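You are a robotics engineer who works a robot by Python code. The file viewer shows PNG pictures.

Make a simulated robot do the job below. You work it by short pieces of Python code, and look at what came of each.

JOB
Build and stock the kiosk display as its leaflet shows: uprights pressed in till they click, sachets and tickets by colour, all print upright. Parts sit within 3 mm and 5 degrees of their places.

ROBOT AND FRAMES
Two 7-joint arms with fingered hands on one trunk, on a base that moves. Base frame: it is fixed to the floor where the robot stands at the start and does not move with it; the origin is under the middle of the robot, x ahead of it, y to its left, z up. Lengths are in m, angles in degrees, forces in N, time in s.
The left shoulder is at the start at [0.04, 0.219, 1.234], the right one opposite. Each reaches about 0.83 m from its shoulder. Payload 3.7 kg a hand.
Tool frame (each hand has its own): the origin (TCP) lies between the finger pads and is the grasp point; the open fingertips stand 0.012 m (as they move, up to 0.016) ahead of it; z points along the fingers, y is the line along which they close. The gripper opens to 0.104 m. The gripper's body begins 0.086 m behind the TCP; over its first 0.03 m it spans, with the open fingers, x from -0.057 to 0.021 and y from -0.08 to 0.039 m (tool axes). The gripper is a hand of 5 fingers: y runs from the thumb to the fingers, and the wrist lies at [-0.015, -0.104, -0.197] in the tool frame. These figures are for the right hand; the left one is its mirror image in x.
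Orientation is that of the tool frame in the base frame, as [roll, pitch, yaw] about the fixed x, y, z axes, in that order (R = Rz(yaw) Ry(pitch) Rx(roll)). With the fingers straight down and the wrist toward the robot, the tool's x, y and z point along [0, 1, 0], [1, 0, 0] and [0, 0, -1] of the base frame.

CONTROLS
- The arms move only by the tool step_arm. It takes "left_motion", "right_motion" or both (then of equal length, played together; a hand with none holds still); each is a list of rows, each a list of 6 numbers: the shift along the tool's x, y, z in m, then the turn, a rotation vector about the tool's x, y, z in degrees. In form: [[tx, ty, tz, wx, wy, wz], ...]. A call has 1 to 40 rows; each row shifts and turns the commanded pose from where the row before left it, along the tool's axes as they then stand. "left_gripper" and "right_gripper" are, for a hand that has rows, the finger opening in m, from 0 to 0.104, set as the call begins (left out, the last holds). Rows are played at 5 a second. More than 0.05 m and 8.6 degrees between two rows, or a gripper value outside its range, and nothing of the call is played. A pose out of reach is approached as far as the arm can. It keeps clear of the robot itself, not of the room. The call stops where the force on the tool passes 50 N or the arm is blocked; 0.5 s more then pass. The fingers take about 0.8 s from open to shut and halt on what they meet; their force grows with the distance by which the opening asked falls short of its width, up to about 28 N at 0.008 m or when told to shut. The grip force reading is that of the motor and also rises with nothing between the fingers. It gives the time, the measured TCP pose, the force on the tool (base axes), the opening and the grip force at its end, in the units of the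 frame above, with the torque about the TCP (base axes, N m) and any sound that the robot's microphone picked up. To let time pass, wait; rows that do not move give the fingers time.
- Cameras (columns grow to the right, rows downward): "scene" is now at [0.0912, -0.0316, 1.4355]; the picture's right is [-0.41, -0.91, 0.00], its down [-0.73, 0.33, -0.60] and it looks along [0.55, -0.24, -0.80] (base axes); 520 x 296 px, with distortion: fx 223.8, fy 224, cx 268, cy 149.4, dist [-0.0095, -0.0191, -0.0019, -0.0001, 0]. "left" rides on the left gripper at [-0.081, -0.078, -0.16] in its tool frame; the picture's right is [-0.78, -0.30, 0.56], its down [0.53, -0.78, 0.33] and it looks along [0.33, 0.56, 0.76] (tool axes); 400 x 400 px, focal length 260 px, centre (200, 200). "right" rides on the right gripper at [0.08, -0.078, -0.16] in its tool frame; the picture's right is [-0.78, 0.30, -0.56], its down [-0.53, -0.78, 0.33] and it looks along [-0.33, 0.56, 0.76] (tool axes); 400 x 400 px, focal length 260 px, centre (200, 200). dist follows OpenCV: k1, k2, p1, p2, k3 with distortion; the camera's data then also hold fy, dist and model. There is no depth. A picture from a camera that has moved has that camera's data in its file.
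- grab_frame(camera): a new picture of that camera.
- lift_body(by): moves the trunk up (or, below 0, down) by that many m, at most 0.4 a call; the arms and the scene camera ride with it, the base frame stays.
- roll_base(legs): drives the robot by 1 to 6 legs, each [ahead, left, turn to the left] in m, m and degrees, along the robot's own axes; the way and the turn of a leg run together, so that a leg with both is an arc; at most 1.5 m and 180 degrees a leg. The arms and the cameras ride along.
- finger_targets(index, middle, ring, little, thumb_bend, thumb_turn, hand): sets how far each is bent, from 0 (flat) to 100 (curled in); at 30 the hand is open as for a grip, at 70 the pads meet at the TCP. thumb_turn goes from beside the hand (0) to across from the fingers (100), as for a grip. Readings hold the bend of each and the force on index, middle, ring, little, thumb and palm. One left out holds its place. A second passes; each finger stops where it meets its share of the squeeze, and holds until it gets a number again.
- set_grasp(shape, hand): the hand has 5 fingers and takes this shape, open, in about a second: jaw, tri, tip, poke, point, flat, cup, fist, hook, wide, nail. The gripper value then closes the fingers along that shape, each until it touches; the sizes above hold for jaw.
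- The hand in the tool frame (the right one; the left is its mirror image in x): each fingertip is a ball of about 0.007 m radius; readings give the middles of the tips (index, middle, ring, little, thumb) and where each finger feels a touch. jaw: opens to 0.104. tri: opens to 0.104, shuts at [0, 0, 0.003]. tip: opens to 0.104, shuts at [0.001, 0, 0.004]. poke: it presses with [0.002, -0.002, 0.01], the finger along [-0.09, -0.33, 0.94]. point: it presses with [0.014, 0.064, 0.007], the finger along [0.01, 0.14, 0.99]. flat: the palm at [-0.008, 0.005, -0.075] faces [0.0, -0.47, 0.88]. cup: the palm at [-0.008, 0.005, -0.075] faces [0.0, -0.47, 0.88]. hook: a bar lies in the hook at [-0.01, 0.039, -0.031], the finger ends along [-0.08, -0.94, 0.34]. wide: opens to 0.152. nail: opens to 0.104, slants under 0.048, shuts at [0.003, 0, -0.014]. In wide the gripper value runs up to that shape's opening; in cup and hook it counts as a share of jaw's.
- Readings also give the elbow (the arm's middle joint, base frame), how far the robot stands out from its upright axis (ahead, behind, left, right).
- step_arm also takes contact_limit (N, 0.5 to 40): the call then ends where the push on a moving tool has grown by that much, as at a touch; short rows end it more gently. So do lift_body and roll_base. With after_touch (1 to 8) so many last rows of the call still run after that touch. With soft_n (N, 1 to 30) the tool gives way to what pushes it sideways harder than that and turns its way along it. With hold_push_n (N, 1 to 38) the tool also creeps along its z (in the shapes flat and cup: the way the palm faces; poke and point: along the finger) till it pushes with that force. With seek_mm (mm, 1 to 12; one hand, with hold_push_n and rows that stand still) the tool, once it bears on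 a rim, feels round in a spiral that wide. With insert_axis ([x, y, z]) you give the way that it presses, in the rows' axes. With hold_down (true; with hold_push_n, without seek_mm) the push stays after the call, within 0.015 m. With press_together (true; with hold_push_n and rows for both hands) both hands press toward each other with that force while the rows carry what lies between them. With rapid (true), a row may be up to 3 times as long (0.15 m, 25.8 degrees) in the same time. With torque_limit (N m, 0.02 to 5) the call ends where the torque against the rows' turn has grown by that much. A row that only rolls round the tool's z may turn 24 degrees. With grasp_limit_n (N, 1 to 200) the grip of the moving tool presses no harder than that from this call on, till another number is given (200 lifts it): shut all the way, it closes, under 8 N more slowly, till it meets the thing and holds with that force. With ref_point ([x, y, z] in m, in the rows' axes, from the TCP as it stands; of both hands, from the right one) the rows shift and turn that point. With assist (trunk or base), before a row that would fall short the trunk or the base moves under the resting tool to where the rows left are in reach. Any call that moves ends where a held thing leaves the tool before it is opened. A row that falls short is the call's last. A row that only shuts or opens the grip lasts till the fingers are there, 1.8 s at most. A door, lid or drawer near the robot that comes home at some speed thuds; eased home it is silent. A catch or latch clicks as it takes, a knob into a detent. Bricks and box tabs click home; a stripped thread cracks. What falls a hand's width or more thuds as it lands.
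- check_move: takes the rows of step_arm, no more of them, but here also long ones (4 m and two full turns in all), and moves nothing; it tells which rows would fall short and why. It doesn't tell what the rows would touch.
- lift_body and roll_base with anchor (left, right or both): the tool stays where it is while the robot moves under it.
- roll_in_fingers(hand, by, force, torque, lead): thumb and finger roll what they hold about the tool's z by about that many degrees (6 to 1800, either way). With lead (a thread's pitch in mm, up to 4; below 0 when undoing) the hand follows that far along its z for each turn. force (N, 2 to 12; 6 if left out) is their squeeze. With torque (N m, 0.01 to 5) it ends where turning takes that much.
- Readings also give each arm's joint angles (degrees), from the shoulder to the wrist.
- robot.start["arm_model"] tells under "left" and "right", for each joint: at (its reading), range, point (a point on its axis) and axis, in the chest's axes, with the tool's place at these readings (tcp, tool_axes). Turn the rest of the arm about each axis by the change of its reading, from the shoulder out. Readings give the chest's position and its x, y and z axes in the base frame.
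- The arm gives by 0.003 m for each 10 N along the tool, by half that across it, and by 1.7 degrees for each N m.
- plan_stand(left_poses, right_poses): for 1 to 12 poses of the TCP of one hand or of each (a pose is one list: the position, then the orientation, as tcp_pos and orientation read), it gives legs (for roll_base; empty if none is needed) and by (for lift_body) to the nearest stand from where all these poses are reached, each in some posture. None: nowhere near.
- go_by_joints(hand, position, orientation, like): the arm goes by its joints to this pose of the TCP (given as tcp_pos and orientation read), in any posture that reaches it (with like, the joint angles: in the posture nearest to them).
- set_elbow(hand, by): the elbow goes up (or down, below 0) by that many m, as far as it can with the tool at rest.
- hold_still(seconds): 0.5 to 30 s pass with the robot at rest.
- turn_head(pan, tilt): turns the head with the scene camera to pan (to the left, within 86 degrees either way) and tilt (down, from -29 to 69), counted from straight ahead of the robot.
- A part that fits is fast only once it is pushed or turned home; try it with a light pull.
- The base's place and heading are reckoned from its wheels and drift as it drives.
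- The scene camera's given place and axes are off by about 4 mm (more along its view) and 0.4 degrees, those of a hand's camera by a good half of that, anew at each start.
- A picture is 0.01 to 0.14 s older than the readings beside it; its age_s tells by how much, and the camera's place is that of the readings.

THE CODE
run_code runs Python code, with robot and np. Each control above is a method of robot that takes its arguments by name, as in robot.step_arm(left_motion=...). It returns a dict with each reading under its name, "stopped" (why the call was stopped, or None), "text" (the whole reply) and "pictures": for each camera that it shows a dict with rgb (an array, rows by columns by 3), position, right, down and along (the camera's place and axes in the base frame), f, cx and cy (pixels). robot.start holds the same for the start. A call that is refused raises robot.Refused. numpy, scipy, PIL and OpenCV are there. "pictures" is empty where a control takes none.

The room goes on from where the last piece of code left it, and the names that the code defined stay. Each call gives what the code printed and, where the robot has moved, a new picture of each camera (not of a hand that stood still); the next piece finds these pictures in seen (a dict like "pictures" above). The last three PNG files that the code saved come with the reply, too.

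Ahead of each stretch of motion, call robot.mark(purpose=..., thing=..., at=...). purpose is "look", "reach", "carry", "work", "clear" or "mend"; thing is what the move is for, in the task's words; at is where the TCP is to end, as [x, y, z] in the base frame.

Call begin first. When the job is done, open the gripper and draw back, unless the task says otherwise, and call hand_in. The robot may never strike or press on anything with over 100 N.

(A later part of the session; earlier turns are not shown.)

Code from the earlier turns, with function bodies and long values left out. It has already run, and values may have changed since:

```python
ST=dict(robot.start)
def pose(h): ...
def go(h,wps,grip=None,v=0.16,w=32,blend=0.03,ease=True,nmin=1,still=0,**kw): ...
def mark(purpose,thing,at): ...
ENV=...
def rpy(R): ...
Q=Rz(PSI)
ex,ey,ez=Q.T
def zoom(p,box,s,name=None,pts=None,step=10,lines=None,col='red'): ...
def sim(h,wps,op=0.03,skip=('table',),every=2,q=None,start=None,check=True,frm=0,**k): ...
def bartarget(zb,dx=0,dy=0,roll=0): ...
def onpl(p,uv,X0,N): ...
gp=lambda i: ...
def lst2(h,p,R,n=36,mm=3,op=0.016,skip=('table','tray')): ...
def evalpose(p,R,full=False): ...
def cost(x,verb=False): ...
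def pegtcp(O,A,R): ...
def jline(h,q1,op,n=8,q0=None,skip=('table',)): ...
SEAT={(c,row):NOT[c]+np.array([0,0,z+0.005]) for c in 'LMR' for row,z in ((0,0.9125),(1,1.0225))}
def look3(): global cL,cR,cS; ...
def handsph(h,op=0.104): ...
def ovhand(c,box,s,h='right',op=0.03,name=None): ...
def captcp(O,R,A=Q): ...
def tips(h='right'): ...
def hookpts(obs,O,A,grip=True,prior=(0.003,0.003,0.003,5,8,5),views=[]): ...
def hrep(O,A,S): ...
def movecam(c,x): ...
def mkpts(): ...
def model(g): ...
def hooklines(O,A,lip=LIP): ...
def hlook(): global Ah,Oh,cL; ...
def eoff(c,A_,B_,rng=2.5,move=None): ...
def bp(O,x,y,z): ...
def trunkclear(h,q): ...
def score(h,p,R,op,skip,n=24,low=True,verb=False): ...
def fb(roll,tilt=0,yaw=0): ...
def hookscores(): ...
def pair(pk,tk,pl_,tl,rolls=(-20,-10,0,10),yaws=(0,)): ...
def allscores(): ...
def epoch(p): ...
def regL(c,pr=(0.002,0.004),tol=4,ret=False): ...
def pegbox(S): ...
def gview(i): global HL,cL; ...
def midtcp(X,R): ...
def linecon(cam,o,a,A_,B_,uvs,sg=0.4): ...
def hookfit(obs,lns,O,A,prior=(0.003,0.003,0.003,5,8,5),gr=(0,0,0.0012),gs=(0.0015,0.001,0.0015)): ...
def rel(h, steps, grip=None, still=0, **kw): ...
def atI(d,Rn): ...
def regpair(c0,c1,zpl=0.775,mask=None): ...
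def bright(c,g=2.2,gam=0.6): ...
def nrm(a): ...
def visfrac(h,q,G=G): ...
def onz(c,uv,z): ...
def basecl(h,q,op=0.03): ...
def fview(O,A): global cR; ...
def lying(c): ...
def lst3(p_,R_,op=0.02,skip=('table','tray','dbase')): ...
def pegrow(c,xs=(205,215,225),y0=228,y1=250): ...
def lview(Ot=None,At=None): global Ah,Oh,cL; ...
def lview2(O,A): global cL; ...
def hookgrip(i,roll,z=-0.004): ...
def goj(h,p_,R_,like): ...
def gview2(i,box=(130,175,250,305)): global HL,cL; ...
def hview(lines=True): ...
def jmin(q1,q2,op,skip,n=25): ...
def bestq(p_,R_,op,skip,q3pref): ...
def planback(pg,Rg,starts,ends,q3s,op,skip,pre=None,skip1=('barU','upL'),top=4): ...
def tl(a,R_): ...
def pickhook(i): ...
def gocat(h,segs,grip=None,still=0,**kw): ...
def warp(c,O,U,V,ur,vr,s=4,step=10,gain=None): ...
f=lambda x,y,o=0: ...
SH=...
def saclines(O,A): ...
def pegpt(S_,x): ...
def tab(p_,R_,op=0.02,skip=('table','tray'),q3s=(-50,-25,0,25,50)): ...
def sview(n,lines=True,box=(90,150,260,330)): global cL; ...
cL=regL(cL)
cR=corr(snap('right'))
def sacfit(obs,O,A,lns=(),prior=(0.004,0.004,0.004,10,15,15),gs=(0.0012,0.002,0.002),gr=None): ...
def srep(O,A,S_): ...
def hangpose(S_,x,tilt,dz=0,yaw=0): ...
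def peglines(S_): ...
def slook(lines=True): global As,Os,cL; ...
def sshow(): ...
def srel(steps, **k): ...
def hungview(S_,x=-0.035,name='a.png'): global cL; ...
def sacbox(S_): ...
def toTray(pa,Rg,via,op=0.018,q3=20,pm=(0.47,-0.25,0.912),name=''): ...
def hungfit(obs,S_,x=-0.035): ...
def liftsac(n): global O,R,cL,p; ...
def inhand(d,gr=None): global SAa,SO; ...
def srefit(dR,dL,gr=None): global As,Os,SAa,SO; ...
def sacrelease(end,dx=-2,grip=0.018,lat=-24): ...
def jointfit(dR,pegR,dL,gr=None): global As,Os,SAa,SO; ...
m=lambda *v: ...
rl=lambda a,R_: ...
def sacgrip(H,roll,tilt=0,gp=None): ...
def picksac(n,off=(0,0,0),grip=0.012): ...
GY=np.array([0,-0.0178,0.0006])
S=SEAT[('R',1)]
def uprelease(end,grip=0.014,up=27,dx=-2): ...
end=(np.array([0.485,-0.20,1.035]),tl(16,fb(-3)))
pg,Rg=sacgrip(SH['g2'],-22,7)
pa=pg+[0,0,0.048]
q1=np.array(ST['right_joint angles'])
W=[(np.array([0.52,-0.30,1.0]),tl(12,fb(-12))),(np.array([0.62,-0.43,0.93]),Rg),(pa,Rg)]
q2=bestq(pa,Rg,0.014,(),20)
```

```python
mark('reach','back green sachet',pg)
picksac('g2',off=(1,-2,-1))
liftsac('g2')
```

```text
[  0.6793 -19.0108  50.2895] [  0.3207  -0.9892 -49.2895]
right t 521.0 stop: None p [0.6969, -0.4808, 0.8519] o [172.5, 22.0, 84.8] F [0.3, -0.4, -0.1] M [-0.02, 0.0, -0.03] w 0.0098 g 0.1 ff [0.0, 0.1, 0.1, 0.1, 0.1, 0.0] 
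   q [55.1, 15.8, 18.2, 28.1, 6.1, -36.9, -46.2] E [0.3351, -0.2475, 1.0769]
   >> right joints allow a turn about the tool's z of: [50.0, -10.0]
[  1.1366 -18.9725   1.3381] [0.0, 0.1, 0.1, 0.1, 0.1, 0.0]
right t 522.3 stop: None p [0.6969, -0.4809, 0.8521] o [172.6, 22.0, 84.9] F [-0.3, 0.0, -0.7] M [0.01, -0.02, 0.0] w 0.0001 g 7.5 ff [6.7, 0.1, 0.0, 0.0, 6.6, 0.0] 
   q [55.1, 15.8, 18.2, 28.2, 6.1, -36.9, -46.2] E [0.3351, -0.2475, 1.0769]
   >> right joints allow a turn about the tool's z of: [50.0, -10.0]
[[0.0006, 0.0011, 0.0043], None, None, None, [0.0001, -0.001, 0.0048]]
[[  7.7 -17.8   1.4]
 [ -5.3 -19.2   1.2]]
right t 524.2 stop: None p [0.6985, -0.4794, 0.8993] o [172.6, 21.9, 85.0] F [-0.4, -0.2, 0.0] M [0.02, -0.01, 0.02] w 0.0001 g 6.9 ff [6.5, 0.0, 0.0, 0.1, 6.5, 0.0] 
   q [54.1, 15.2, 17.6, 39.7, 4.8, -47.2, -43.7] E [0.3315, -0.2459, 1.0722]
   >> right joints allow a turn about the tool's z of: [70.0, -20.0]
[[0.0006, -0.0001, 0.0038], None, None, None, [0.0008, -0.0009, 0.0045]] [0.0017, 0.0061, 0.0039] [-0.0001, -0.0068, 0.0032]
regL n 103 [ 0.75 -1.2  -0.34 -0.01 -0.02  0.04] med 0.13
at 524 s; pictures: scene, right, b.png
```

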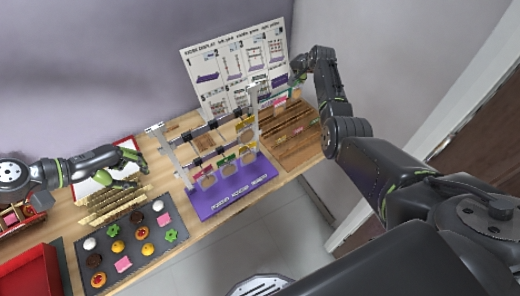

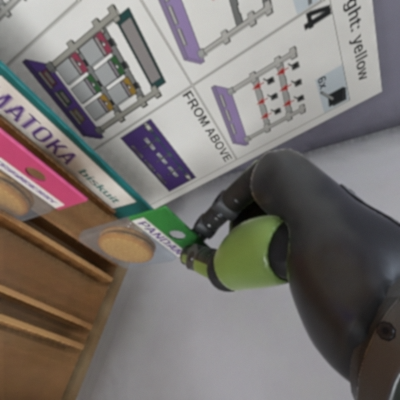

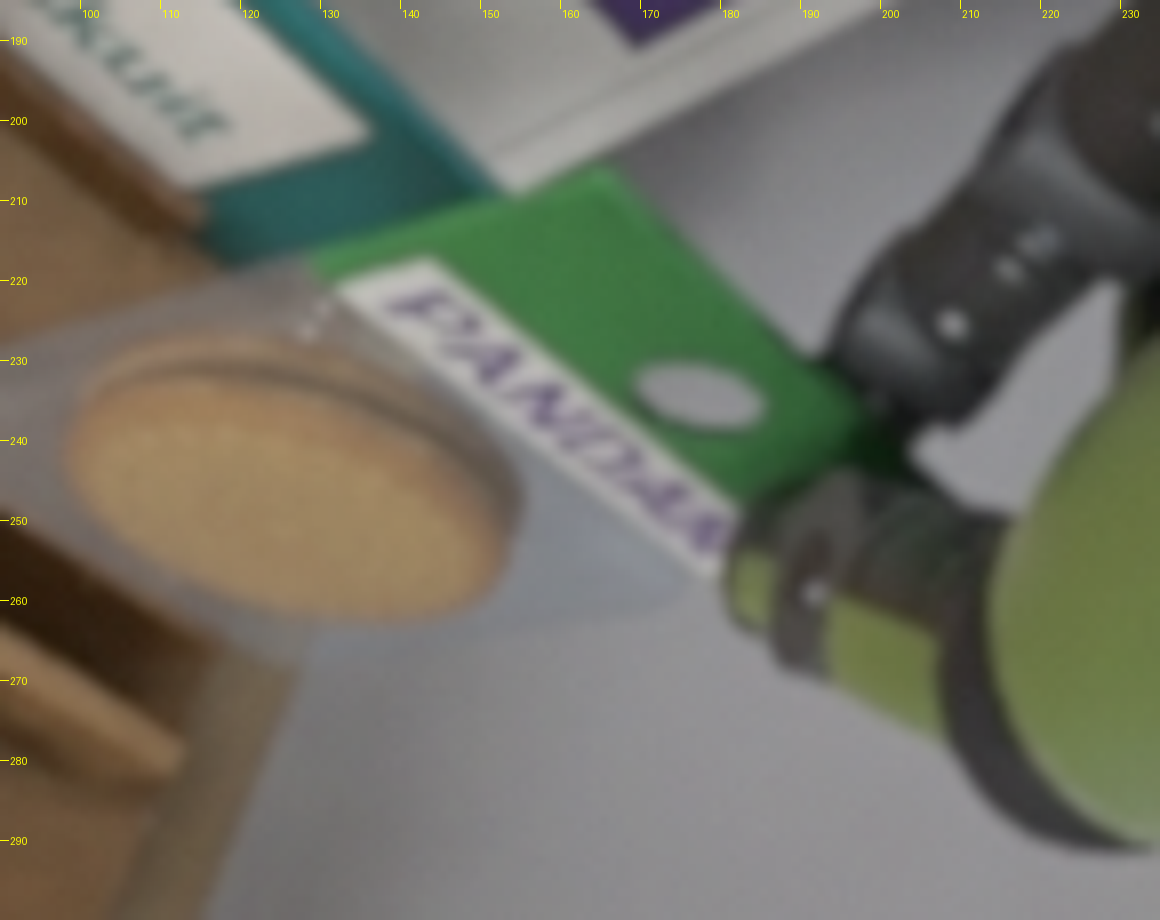

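```python
GY=np.array([0,-0.0185,0.0013])
inhand({'TL':(166,205),'BL':(128.3,218.3),'H':(177.5,234.5),'pR':(124.5,269),'lTL':(143.7,217),'lBL':(131.7,221),'lBR':(178.5,257.7)},gr=GY)
S=SEAT[('M',1)]
pt,Rt=hangpose(S,-0.077,8,yaw=0); print(pt,rpy(Rt))
p,R=pose('right')
W=[(np.array([0.60,-0.46,0.925]),tl(3,R)),(np.array([0.51,-0.33,0.975]),tl(8,R)),(np.array([0.485,-0.20,1.015]),tl(3,Rt)),(pt-0.024*ex+[0,-0.008,0.002],tl(2,Rt)),(pt,Rt)]
q_,_=sim('right',W,op=0.002,skip=('table','tray'),v=0.14,every=2)
pf,Rf=hangpose(S,-0.034,5,dz=-0.003); print(rpy(Rf)); tab(pf,Rf,0.014,skip=('table','pegM1'),q3s=(-45,-30,-15))
```

```text
fit mm [ 1.6 -1.1  0.9] deg [-0.77 -0.18 -6.73] sd [0.8 1.1 1.1] [0.57 1.19 0.81] rms 0.86 n 23
[-0.2  0.9 -1.   0.3  1.5  1.4  0.8  1.7  0.9 -1.2 -0.7 -1.4 -0.7 -0.5 -0.8  0.4 -0.6]
[ 1.7746 -0.8312  0.8495] [-1.1091  2.7517  1.2632]
[ 0.5132 -0.0734  1.0183] [161.28824204213097, 19.655695815359884, 79.7628123453893]
23 rows: every row is in reach
   [ 0.698 -0.479  0.899] [ 55  15  18  38   5 -46 -44] e0.000 E [ 0.34 -0.24  1.07] (0.027, 'sachB:12')
   [ 0.679 -0.475  0.904] [ 48  15  19  50   6 -52 -44] e0.000 E [ 0.32 -0.24  1.05] (0.033, 'sachB:0')
   [ 0.629 -0.466  0.917] [ 37  14  22  71   9 -62 -44] e0.000 E [ 0.28 -0.22  1.  ] (0.066, 'sachB:0')
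   [ 0.587 -0.441  0.932] [ 29  12  24  88  11 -69 -43] e0.000 E [ 0.25 -0.2   0.97] (0.08, 'post:27')
   [ 0.558 -0.399  0.948] [ 23   7  24 103  10 -75 -40] e0.000 E [ 0.23 -0.18  0.95] (0.09, 'post:28')
   [ 0.528 -0.356  0.965] [ 17   3  23 116   8 -79 -38] e0.000 E [ 0.21 -0.15  0.94] (0.093, 'post:21')
   [ 0.507 -0.311  0.981] [ 13  -1  20 127   4 -83 -35] e0.000 E [ 0.19 -0.12  0.93] (0.085, 'upR:15')
   [ 0.497 -0.26   0.997] [ 10  -7  13 135  -3 -84 -33] e0.000 E [ 0.18 -0.08  0.93] (0.065, 'upR:2')
   [ 0.487 -0.209  1.011] [  6 -13   4 141 -12 -84 -30] e0.000 E [ 0.17 -0.04  0.93] (0.051, 'sacR1:1')
   [ 0.487 -0.156  1.017] [  2 -19  -7 142 -25 -83 -27] e0.000 E [ 0.16 -0.    0.94] (0.027, 'pegR1:0')
   [ 0.489 -0.102  1.019] [ -1 -22 -21 140 -37 -82 -21] e0.000 E [0.15 0.02 0.94] (0.028, 'pegR1:0')
   [ 0.508 -0.075  1.019] [  3 -22 -25 134 -42 -85 -16] e0.000 E [0.17 0.02 0.94] (0.008, 'pegM1:0')
   [ 0.513 -0.073  1.018] [  4 -22 -25 133 -41 -86 -16] e0.000 E [0.17 0.02 0.94] (0.004, 'pegM1:0')
[164.45053033265944, 20.047386433595943, 80.83692287011282]
     [  32   10  -43  123  -15 -106   22] 9 (0.007, 'barU:1') 0.12
     [ 22  -3 -32 123 -27 -99   5] 15 (0.007, 'barU:1') 0.06
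     [ 14 -18 -23 123 -37 -89 -11] 4 (0.007, 'barU:1') -0.02
at 524 s; pictures: scene
```

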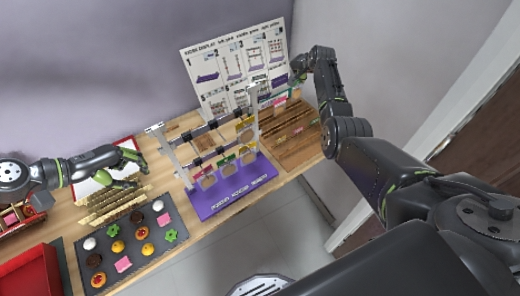

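```python
pt,Rt=hangpose(S,-0.077,5,yaw=0)
W=[(np.array([0.60,-0.46,0.925]),tl(3,R)),(np.array([0.51,-0.33,0.975]),tl(8,R)),(np.array([0.485,-0.20,1.015]),tl(3,Rt)),(pt-0.026*ex+[0,-0.008,0.002],tl(2,Rt)),(pt,Rt)]
mark('carry','green sachet to the upper middle peg',pt)
r=go('right',W,v=0.14)
slook()
```

```text
right t 530.0 stop: None p [0.5106, -0.0756, 1.0187] o [164.1, 19.9, 80.7] F [0.2, -0.6, -0.8] M [0.01, 0.0, 0.03] w 0.0001 g 7.5 ff [6.8, 0.0, 0.1, 0.0, 6.7, 0.0] 
   q [21.5, 3.3, -37.8, 133.0, -26.0, -107.3, 9.5] E [0.226, -0.1325, 0.9476]
   >> right joints allow a turn about the tool's z of: [40.0, -260.0]
regL n 103 [ 0.46 -0.76  0.19  0.01  0.03  0.03] med 0.14
hole rel tip [-15.2  -2.3   1.5] rpy [ 0.1 -5.3 -0. ]
at 530 s; pictures: scene, right, a.png, b.png
```

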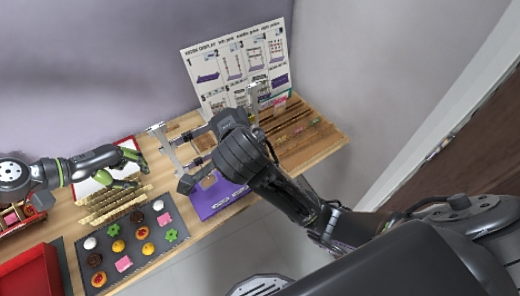

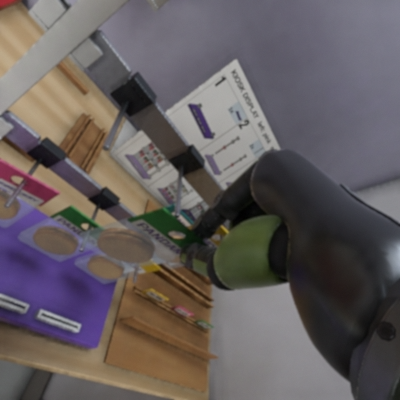

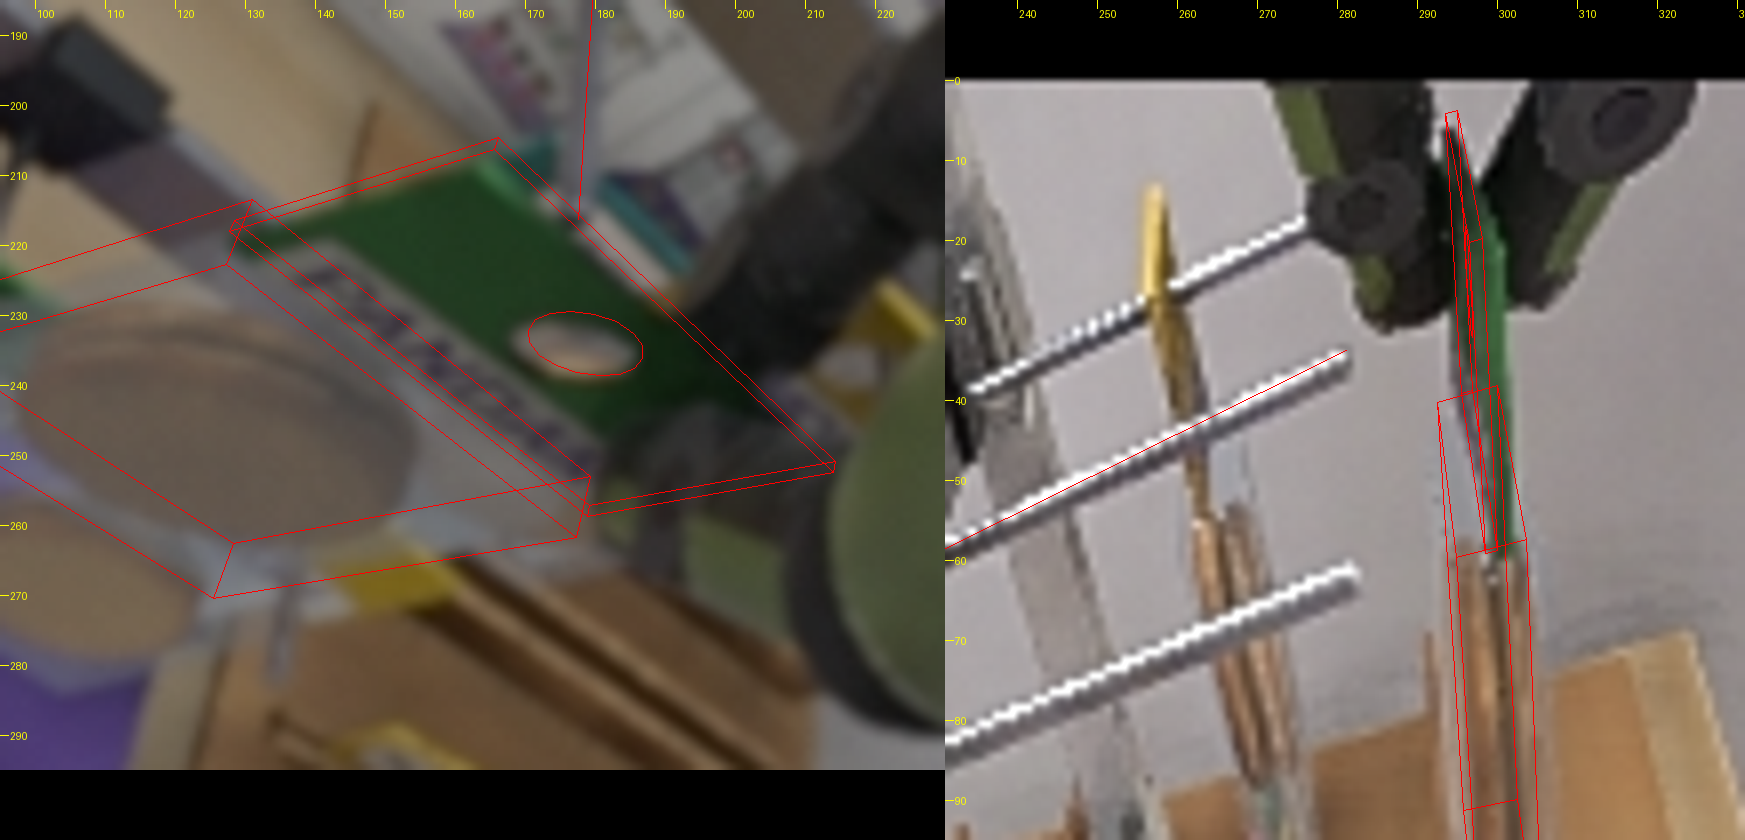

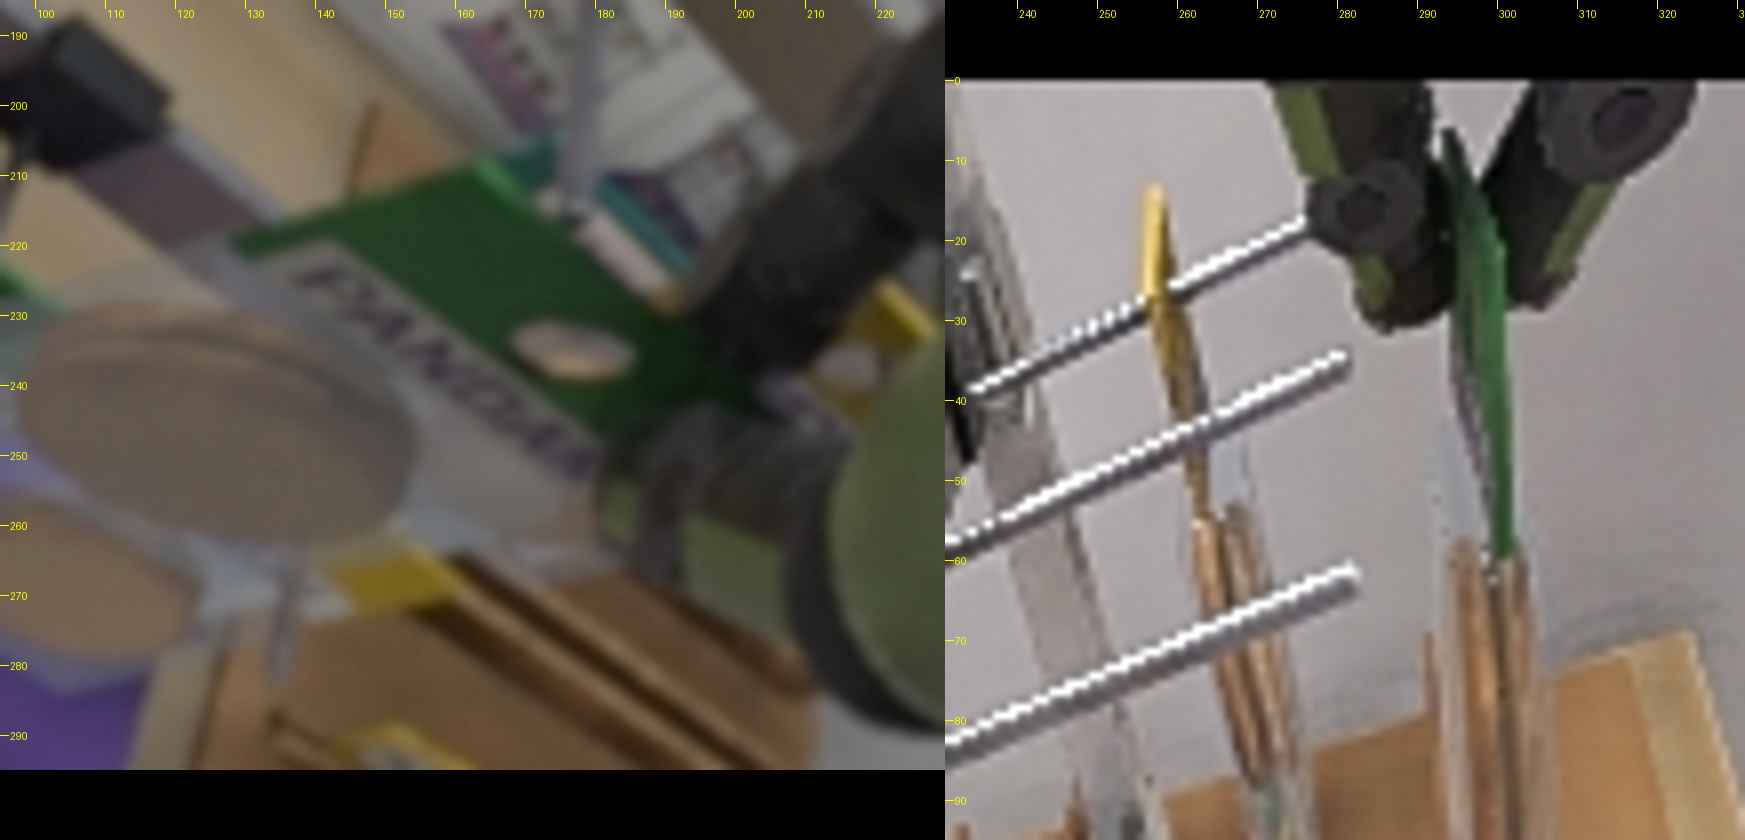

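```python
jointfit({'TL':(164,207),'BL':(127.7,220),'H':(176.8,235),'lTL':(142.5,219.3),'lBL':(131.5,222.7)},[(178.8,190),(176.6,214)],{'TL':(300,22),'TR':(293.8,5.7),'mBL':(301,60)},gr=GY)
mark('carry','green sachet onto the upper middle peg',hangpose(S,-0.056,4)[0])
r=srel([(-0.071,0,-0.3,4.5,0),(-0.055,0,-0.3,4,0)],v=0.025,contact_limit=2)
slook()
```

```text
[-0.3  1.  -1.4  0.8  1.1  0.7  0.9 -2.  -1.7 -1.1 -0.8 -0.2 -0.1 -0.5  0.2  0.1 -0.4  1.1 -1.5  1.1  0.3] cam shift [-1.8 -1.3 -0.1]
x -80.1 hole rel axis (y,z) [-4.9 -2.1] rpy [-1.1 -5.5  2.3]
right t 531.9 stop: None p [0.5363, -0.0717, 1.017] o [165.9, 19.2, 79.0] F [0.7, -1.3, 1.2] M [0.01, 0.01, -0.01] w 0.0001 g 8.2 ff [6.9, 0.0, 0.0, 0.0, 6.8, 0.0] 
   q [24.9, 0.0, -36.2, 126.2, -26.0, -107.2, 10.5] E [0.2507, -0.1212, 0.954]
   >> right joints allow a turn about the tool's z of: [40.0, -250.0]
regL n 103 [ 0.33 -0.8   0.24  0.03  0.01  0.04] med 0.11
hole rel tip [10.4 -0.  -2.1] rpy [-0.1 -4.  -0.1]
at 532 s; pictures: scene, right, a.png, b.png
```

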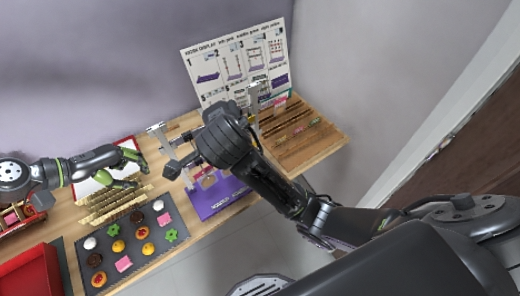

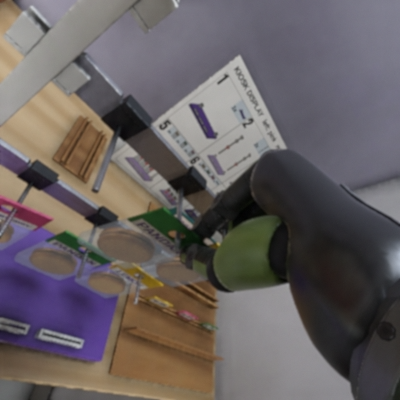

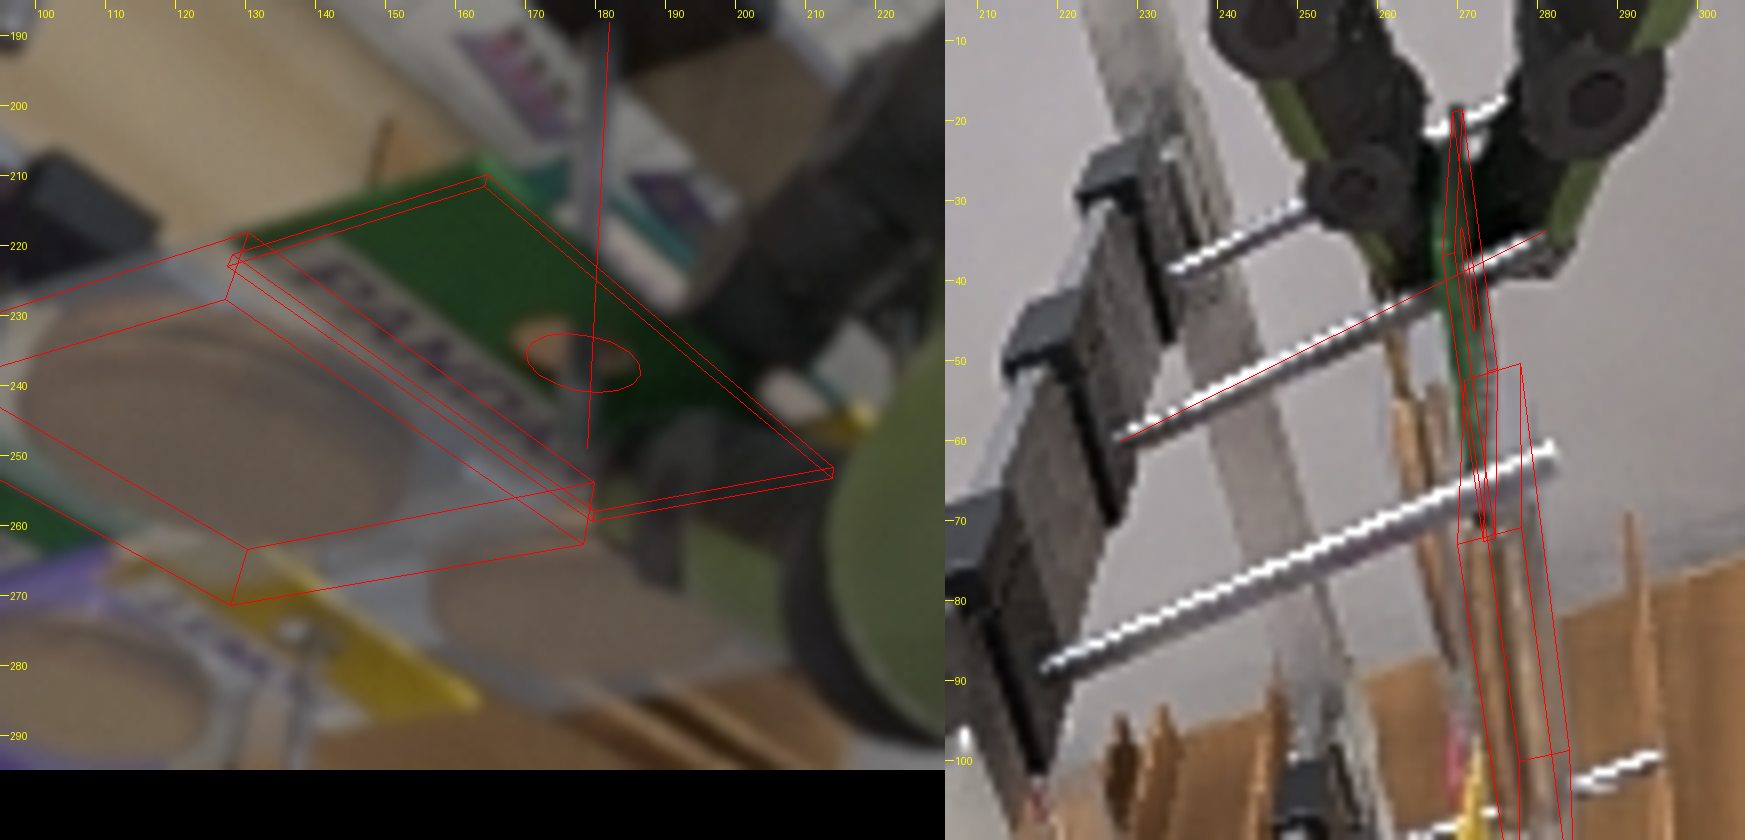

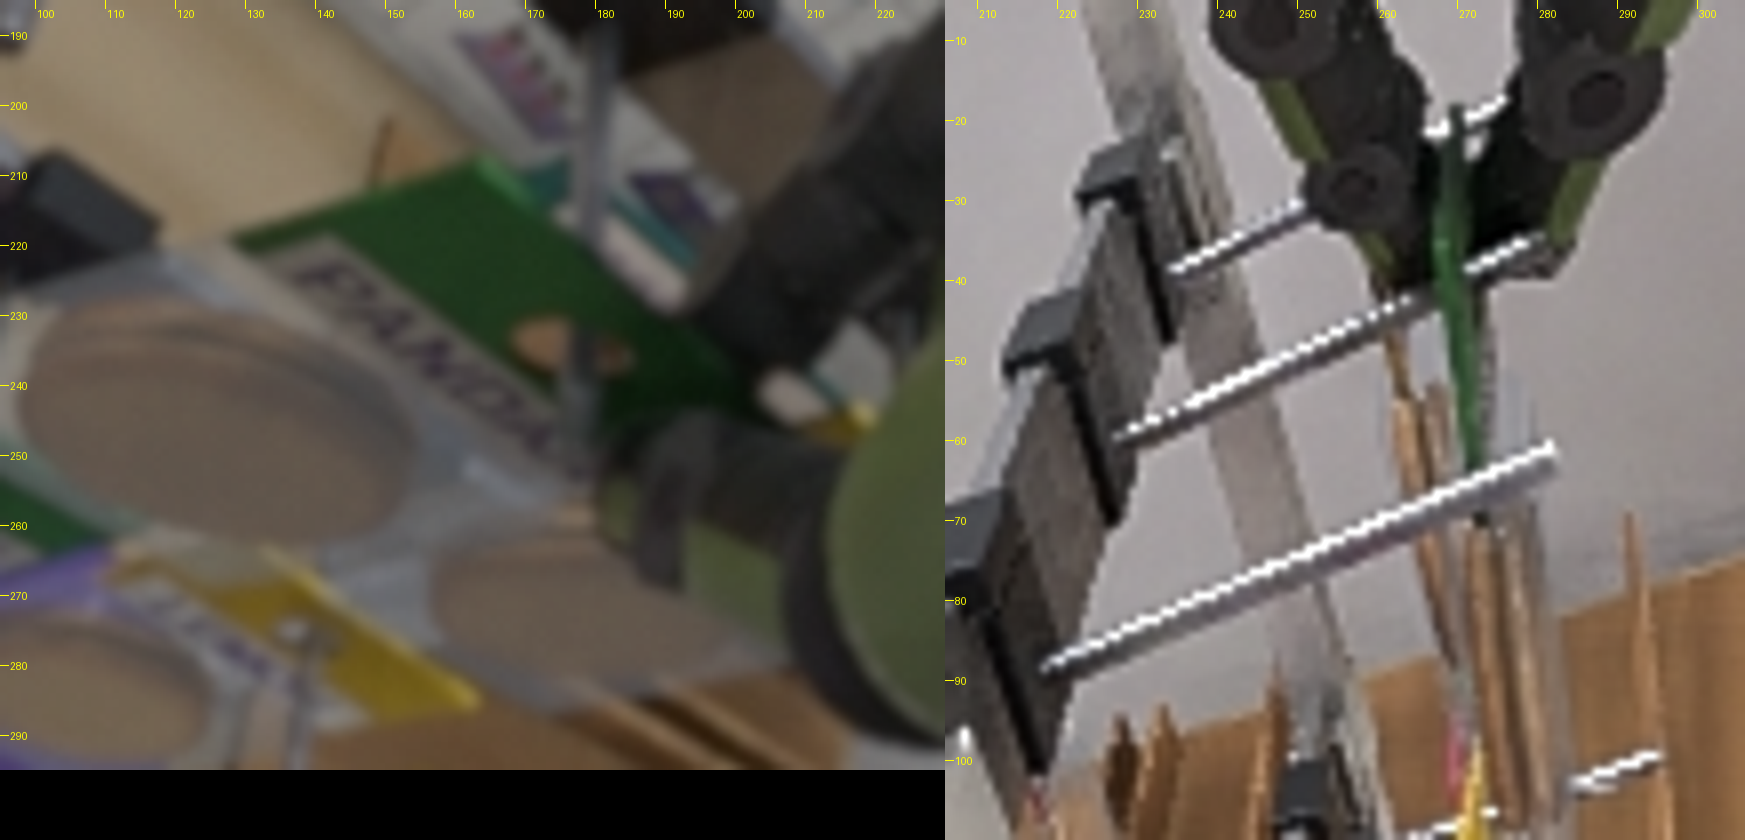

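```python
jointfit({'TL':(164,206.8),'BL':(127.7,219.3),'H':(176.7,234.5),'lTL':(142.3,218.3),'lBL':(131.5,222)},[(180.7,192),(177.5,248)],{'TL':(268.3,36.5),'TR':(269.8,18),'mBL':(273,71)},gr=GY)
mark('carry','green sachet along the upper middle peg',hangpose(S,-0.035,4)[0])
r=srel([(-0.041,-0.3,0,4,0),(-0.0355,-2.8,0,4,0)],v=0.03,contact_limit=2.5)
slook()
```

```text
[-0.2  0.3 -1.   0.9  1.6  1.   1.5 -1.2 -1.3 -1.  -0.3 -0.5 -0.1 -0.2  0.2  1.6 -0.1  0.2 -1.3  1.3 -0.1] cam shift [-1.2 -1.1  0.5]
x -53.7 hole rel axis (y,z) [ 0.3 -0.1] rpy [-0.3 -4.3 -0.6]
right t 533.6 stop: None p [0.554, -0.0725, 1.0117] o [166.4, 19.1, 79.5] F [-0.2, 0.2, 0.2] M [-0.02, -0.01, -0.01] w 0.0001 g 7.4 ff [6.6, 0.1, 0.0, 0.0, 6.7, 0.0] 
   q [26.2, -0.5, -34.7, 122.0, -24.1, -104.5, 10.6] E [0.2583, -0.12, 0.9583]
   >> right joints allow a turn about the tool's z of: [30.0, -240.0]
regL n 103 [ 0.37 -0.71  0.25  0.02  0.02  0.04] med 0.16
hole rel tip [28.4  0.2 -6.4] rpy [-0.1 -3.8 -0.2]
at 534 s; pictures: scene, right, a.png, b.png
```

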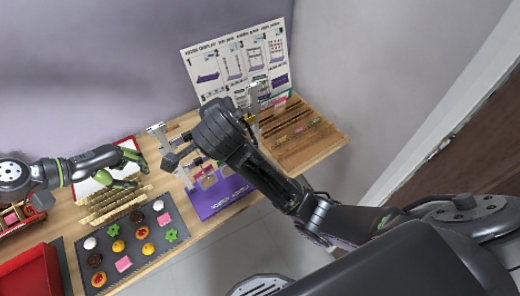

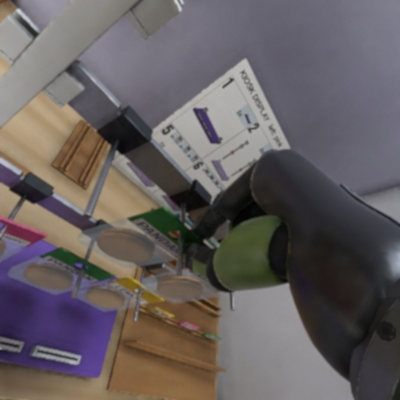

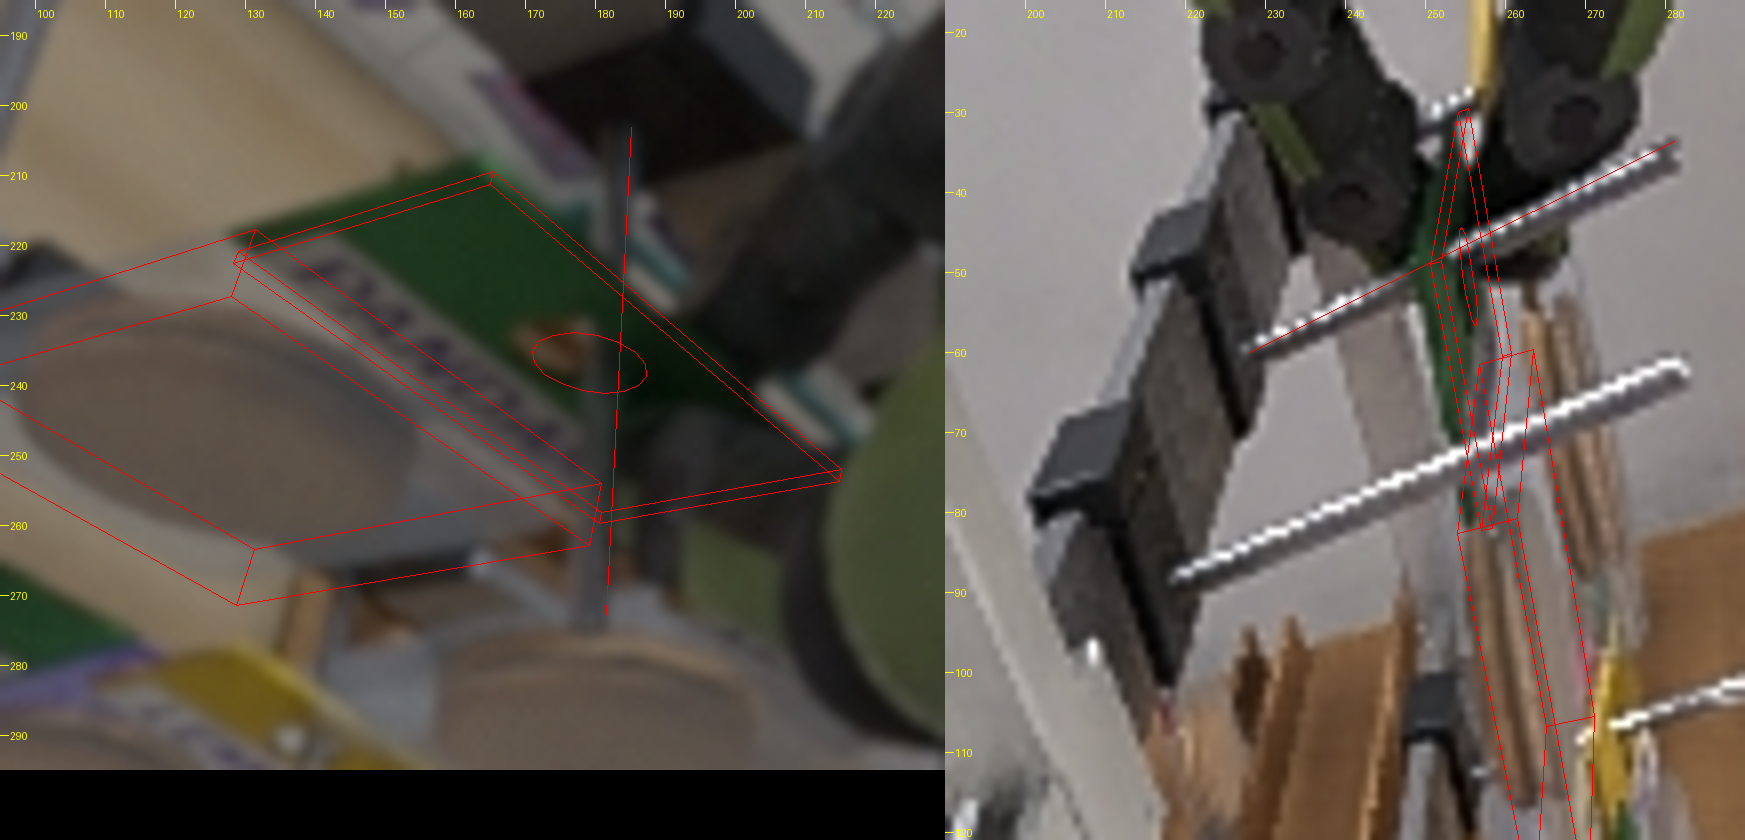

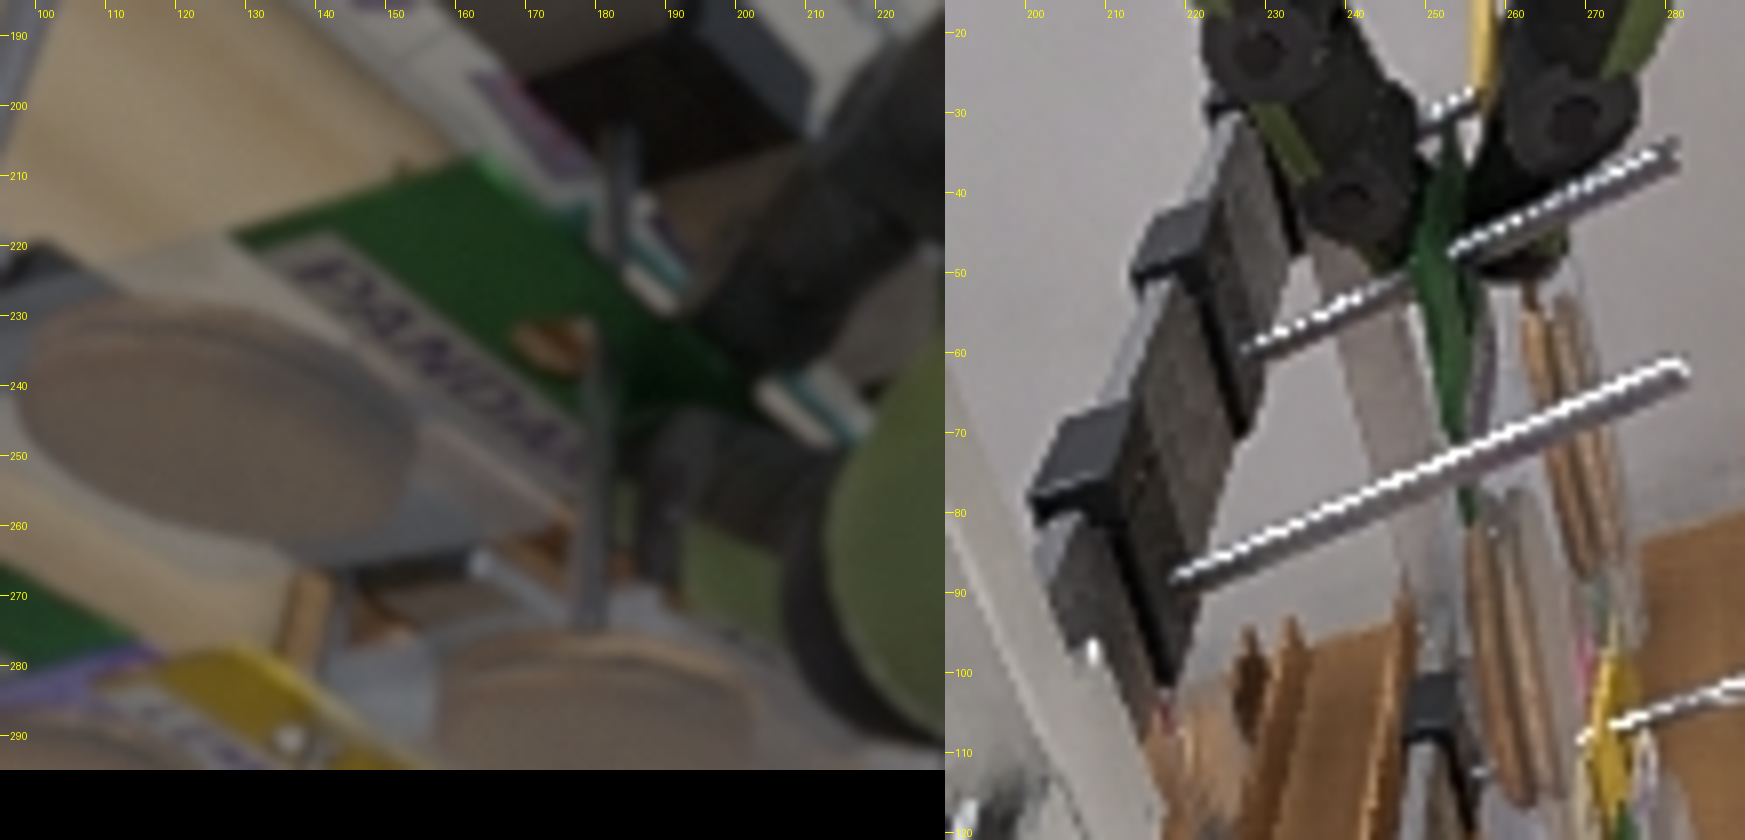

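```python
end=(np.array([0.48,-0.17,1.04]),tl(18,fb(-12)))
mark('clear','green sachet',end[0])
r=uprelease(end); ENV['sacM1']=sacbox(S)
hungview(S)
pg,Rg=sacgrip(SH['p2'],-10,3); pa=pg+[0,0,0.048]; q1=np.array(ST['right_joint angles'])
ENV['sachB']=(np.array([0.692,-0.41,0.76]),np.array([0.709,-0.346,0.861]))
for q3 in (5,20,35):
    q2=bestq(pa,Rg,0.014,(),q3); print(q3,q2.round(),jmin(q1,q2,0.014,('table',)))
```

```text
right t 538.0 stop: None p [0.4825, -0.1739, 1.0405] o [162.0, 11.3, 84.4] F [-0.9, -0.1, -0.2] M [0.02, -0.02, 0.01] w 0.0137 g 0.0 ff [0.1, 0.1, 0.0, 0.0, 0.0, 0.0] 
   q [16.1, 15.6, -9.4, 143.9, 5.6, -102.1, 5.0] E [0.1844, -0.2019, 0.9467]
   >> right joints allow a turn about the tool's z of: [0.0, -260.0]
regL n 103 [ 0.23 -0.68  0.22 -0.01 -0.    0.06] med 0.12
5 [ 51.  16.   4.  48.  16. -60. -29.] ((-0.005, 'upR:2', np.float64(0.21)), 0.126)
20 [ 53.   8.  22.  48.   3. -62. -38.] ((0.017, 'upR:1', np.float64(0.17)), 0.126)
35 [ 56.   3.  35.  48.  -8. -61. -46.] ((0.025, 'upR:1', np.float64(0.12)), 0.126)
at 538 s; pictures: scene, right, a.png
```

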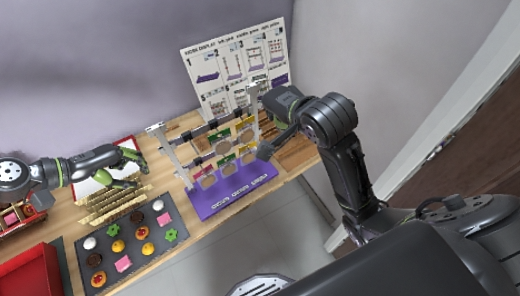

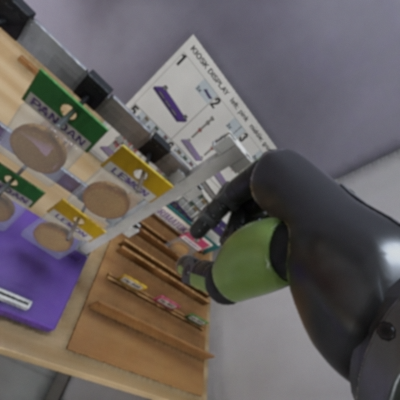

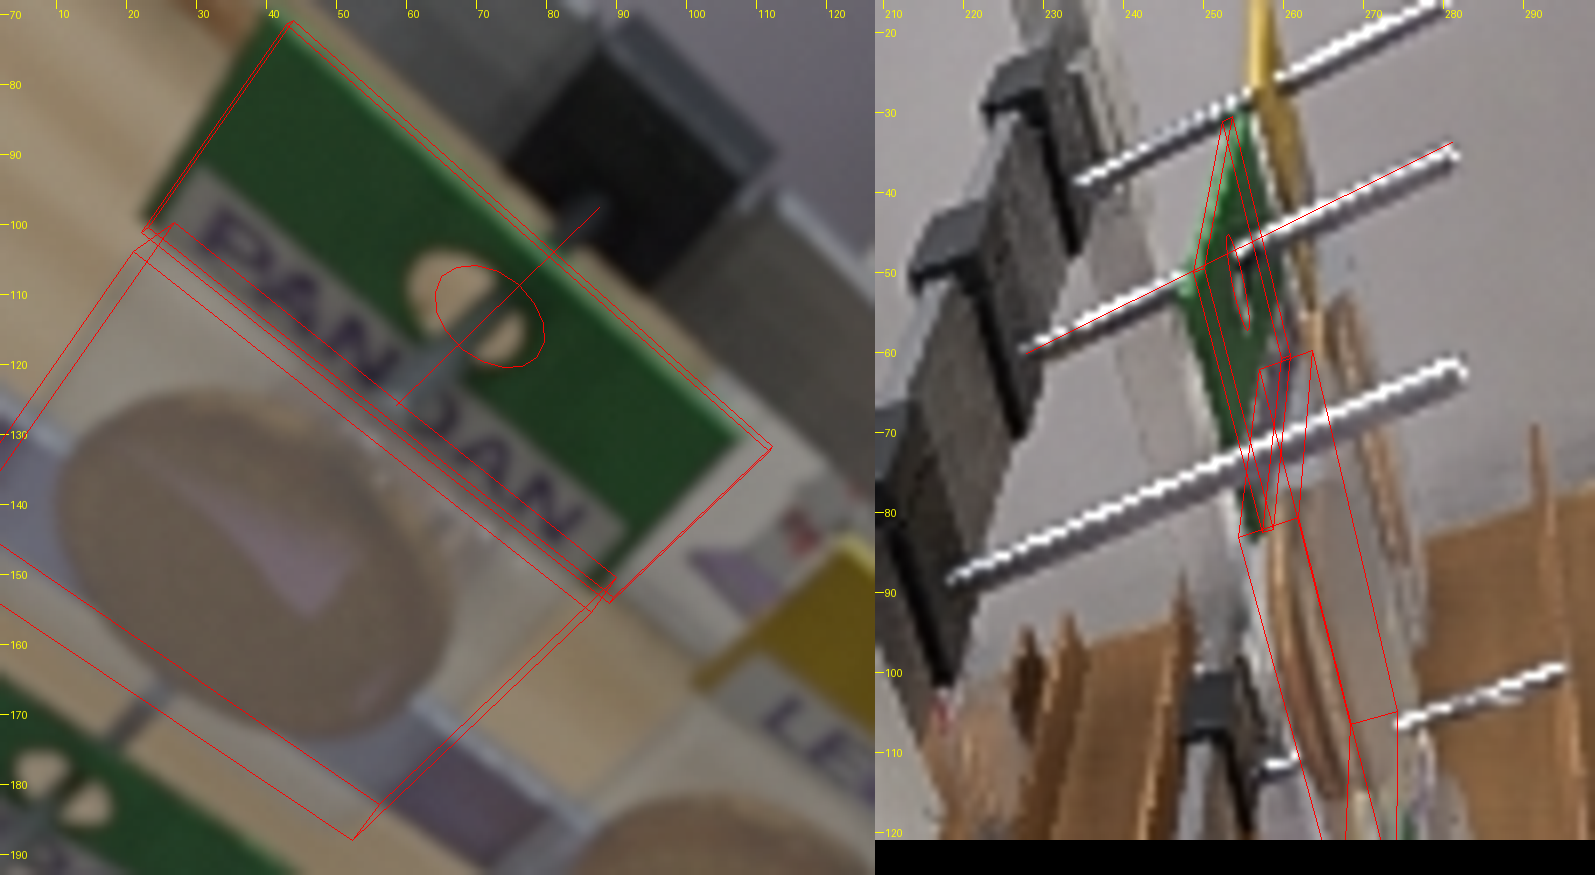

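```python
cR538=cR
q2=bestq(pa,Rg,0.014,(),35)
mark('reach','back pink sachet',pa); r=goj('right',pa,Rg,q2); sview('p2',box=(60,150,230,330))
L=sum([saclines(pegpt(SEAT[k],-0.035)-[0,0,0.004],Q)[:12] for k in (('M',1),('R',1))],[])
zoom(cL,(225,0,305,135),7,name='b.png',step=5,lines=L)
```

```text
right t 542.0 stop: None p [0.6996, -0.3971, 0.9015] o [177.2, 10.0, 87.1] F [-1.1, 0.3, -0.2] M [0.01, 0.01, -0.02] w 0.0137 g 0.0 ff [0.0, 0.0, 0.0, 0.1, 0.0, 0.0] 
   q [54.7, 3.4, 33.4, 49.8, -6.2, -62.6, -44.6] E [0.3562, -0.1873, 1.0653]
regL n 103 [ 1.12 -0.73 -0.37 -0.1   0.02  0.09] med 0.15
[[ 14.3 -19.1  50.8]
 [-14.7 -19.   50.8]] [0.0, 0.0, 0.0, 0.1, 0.0, 0.0]
at 542 s; pictures: scene, right, a.png, b.png
```

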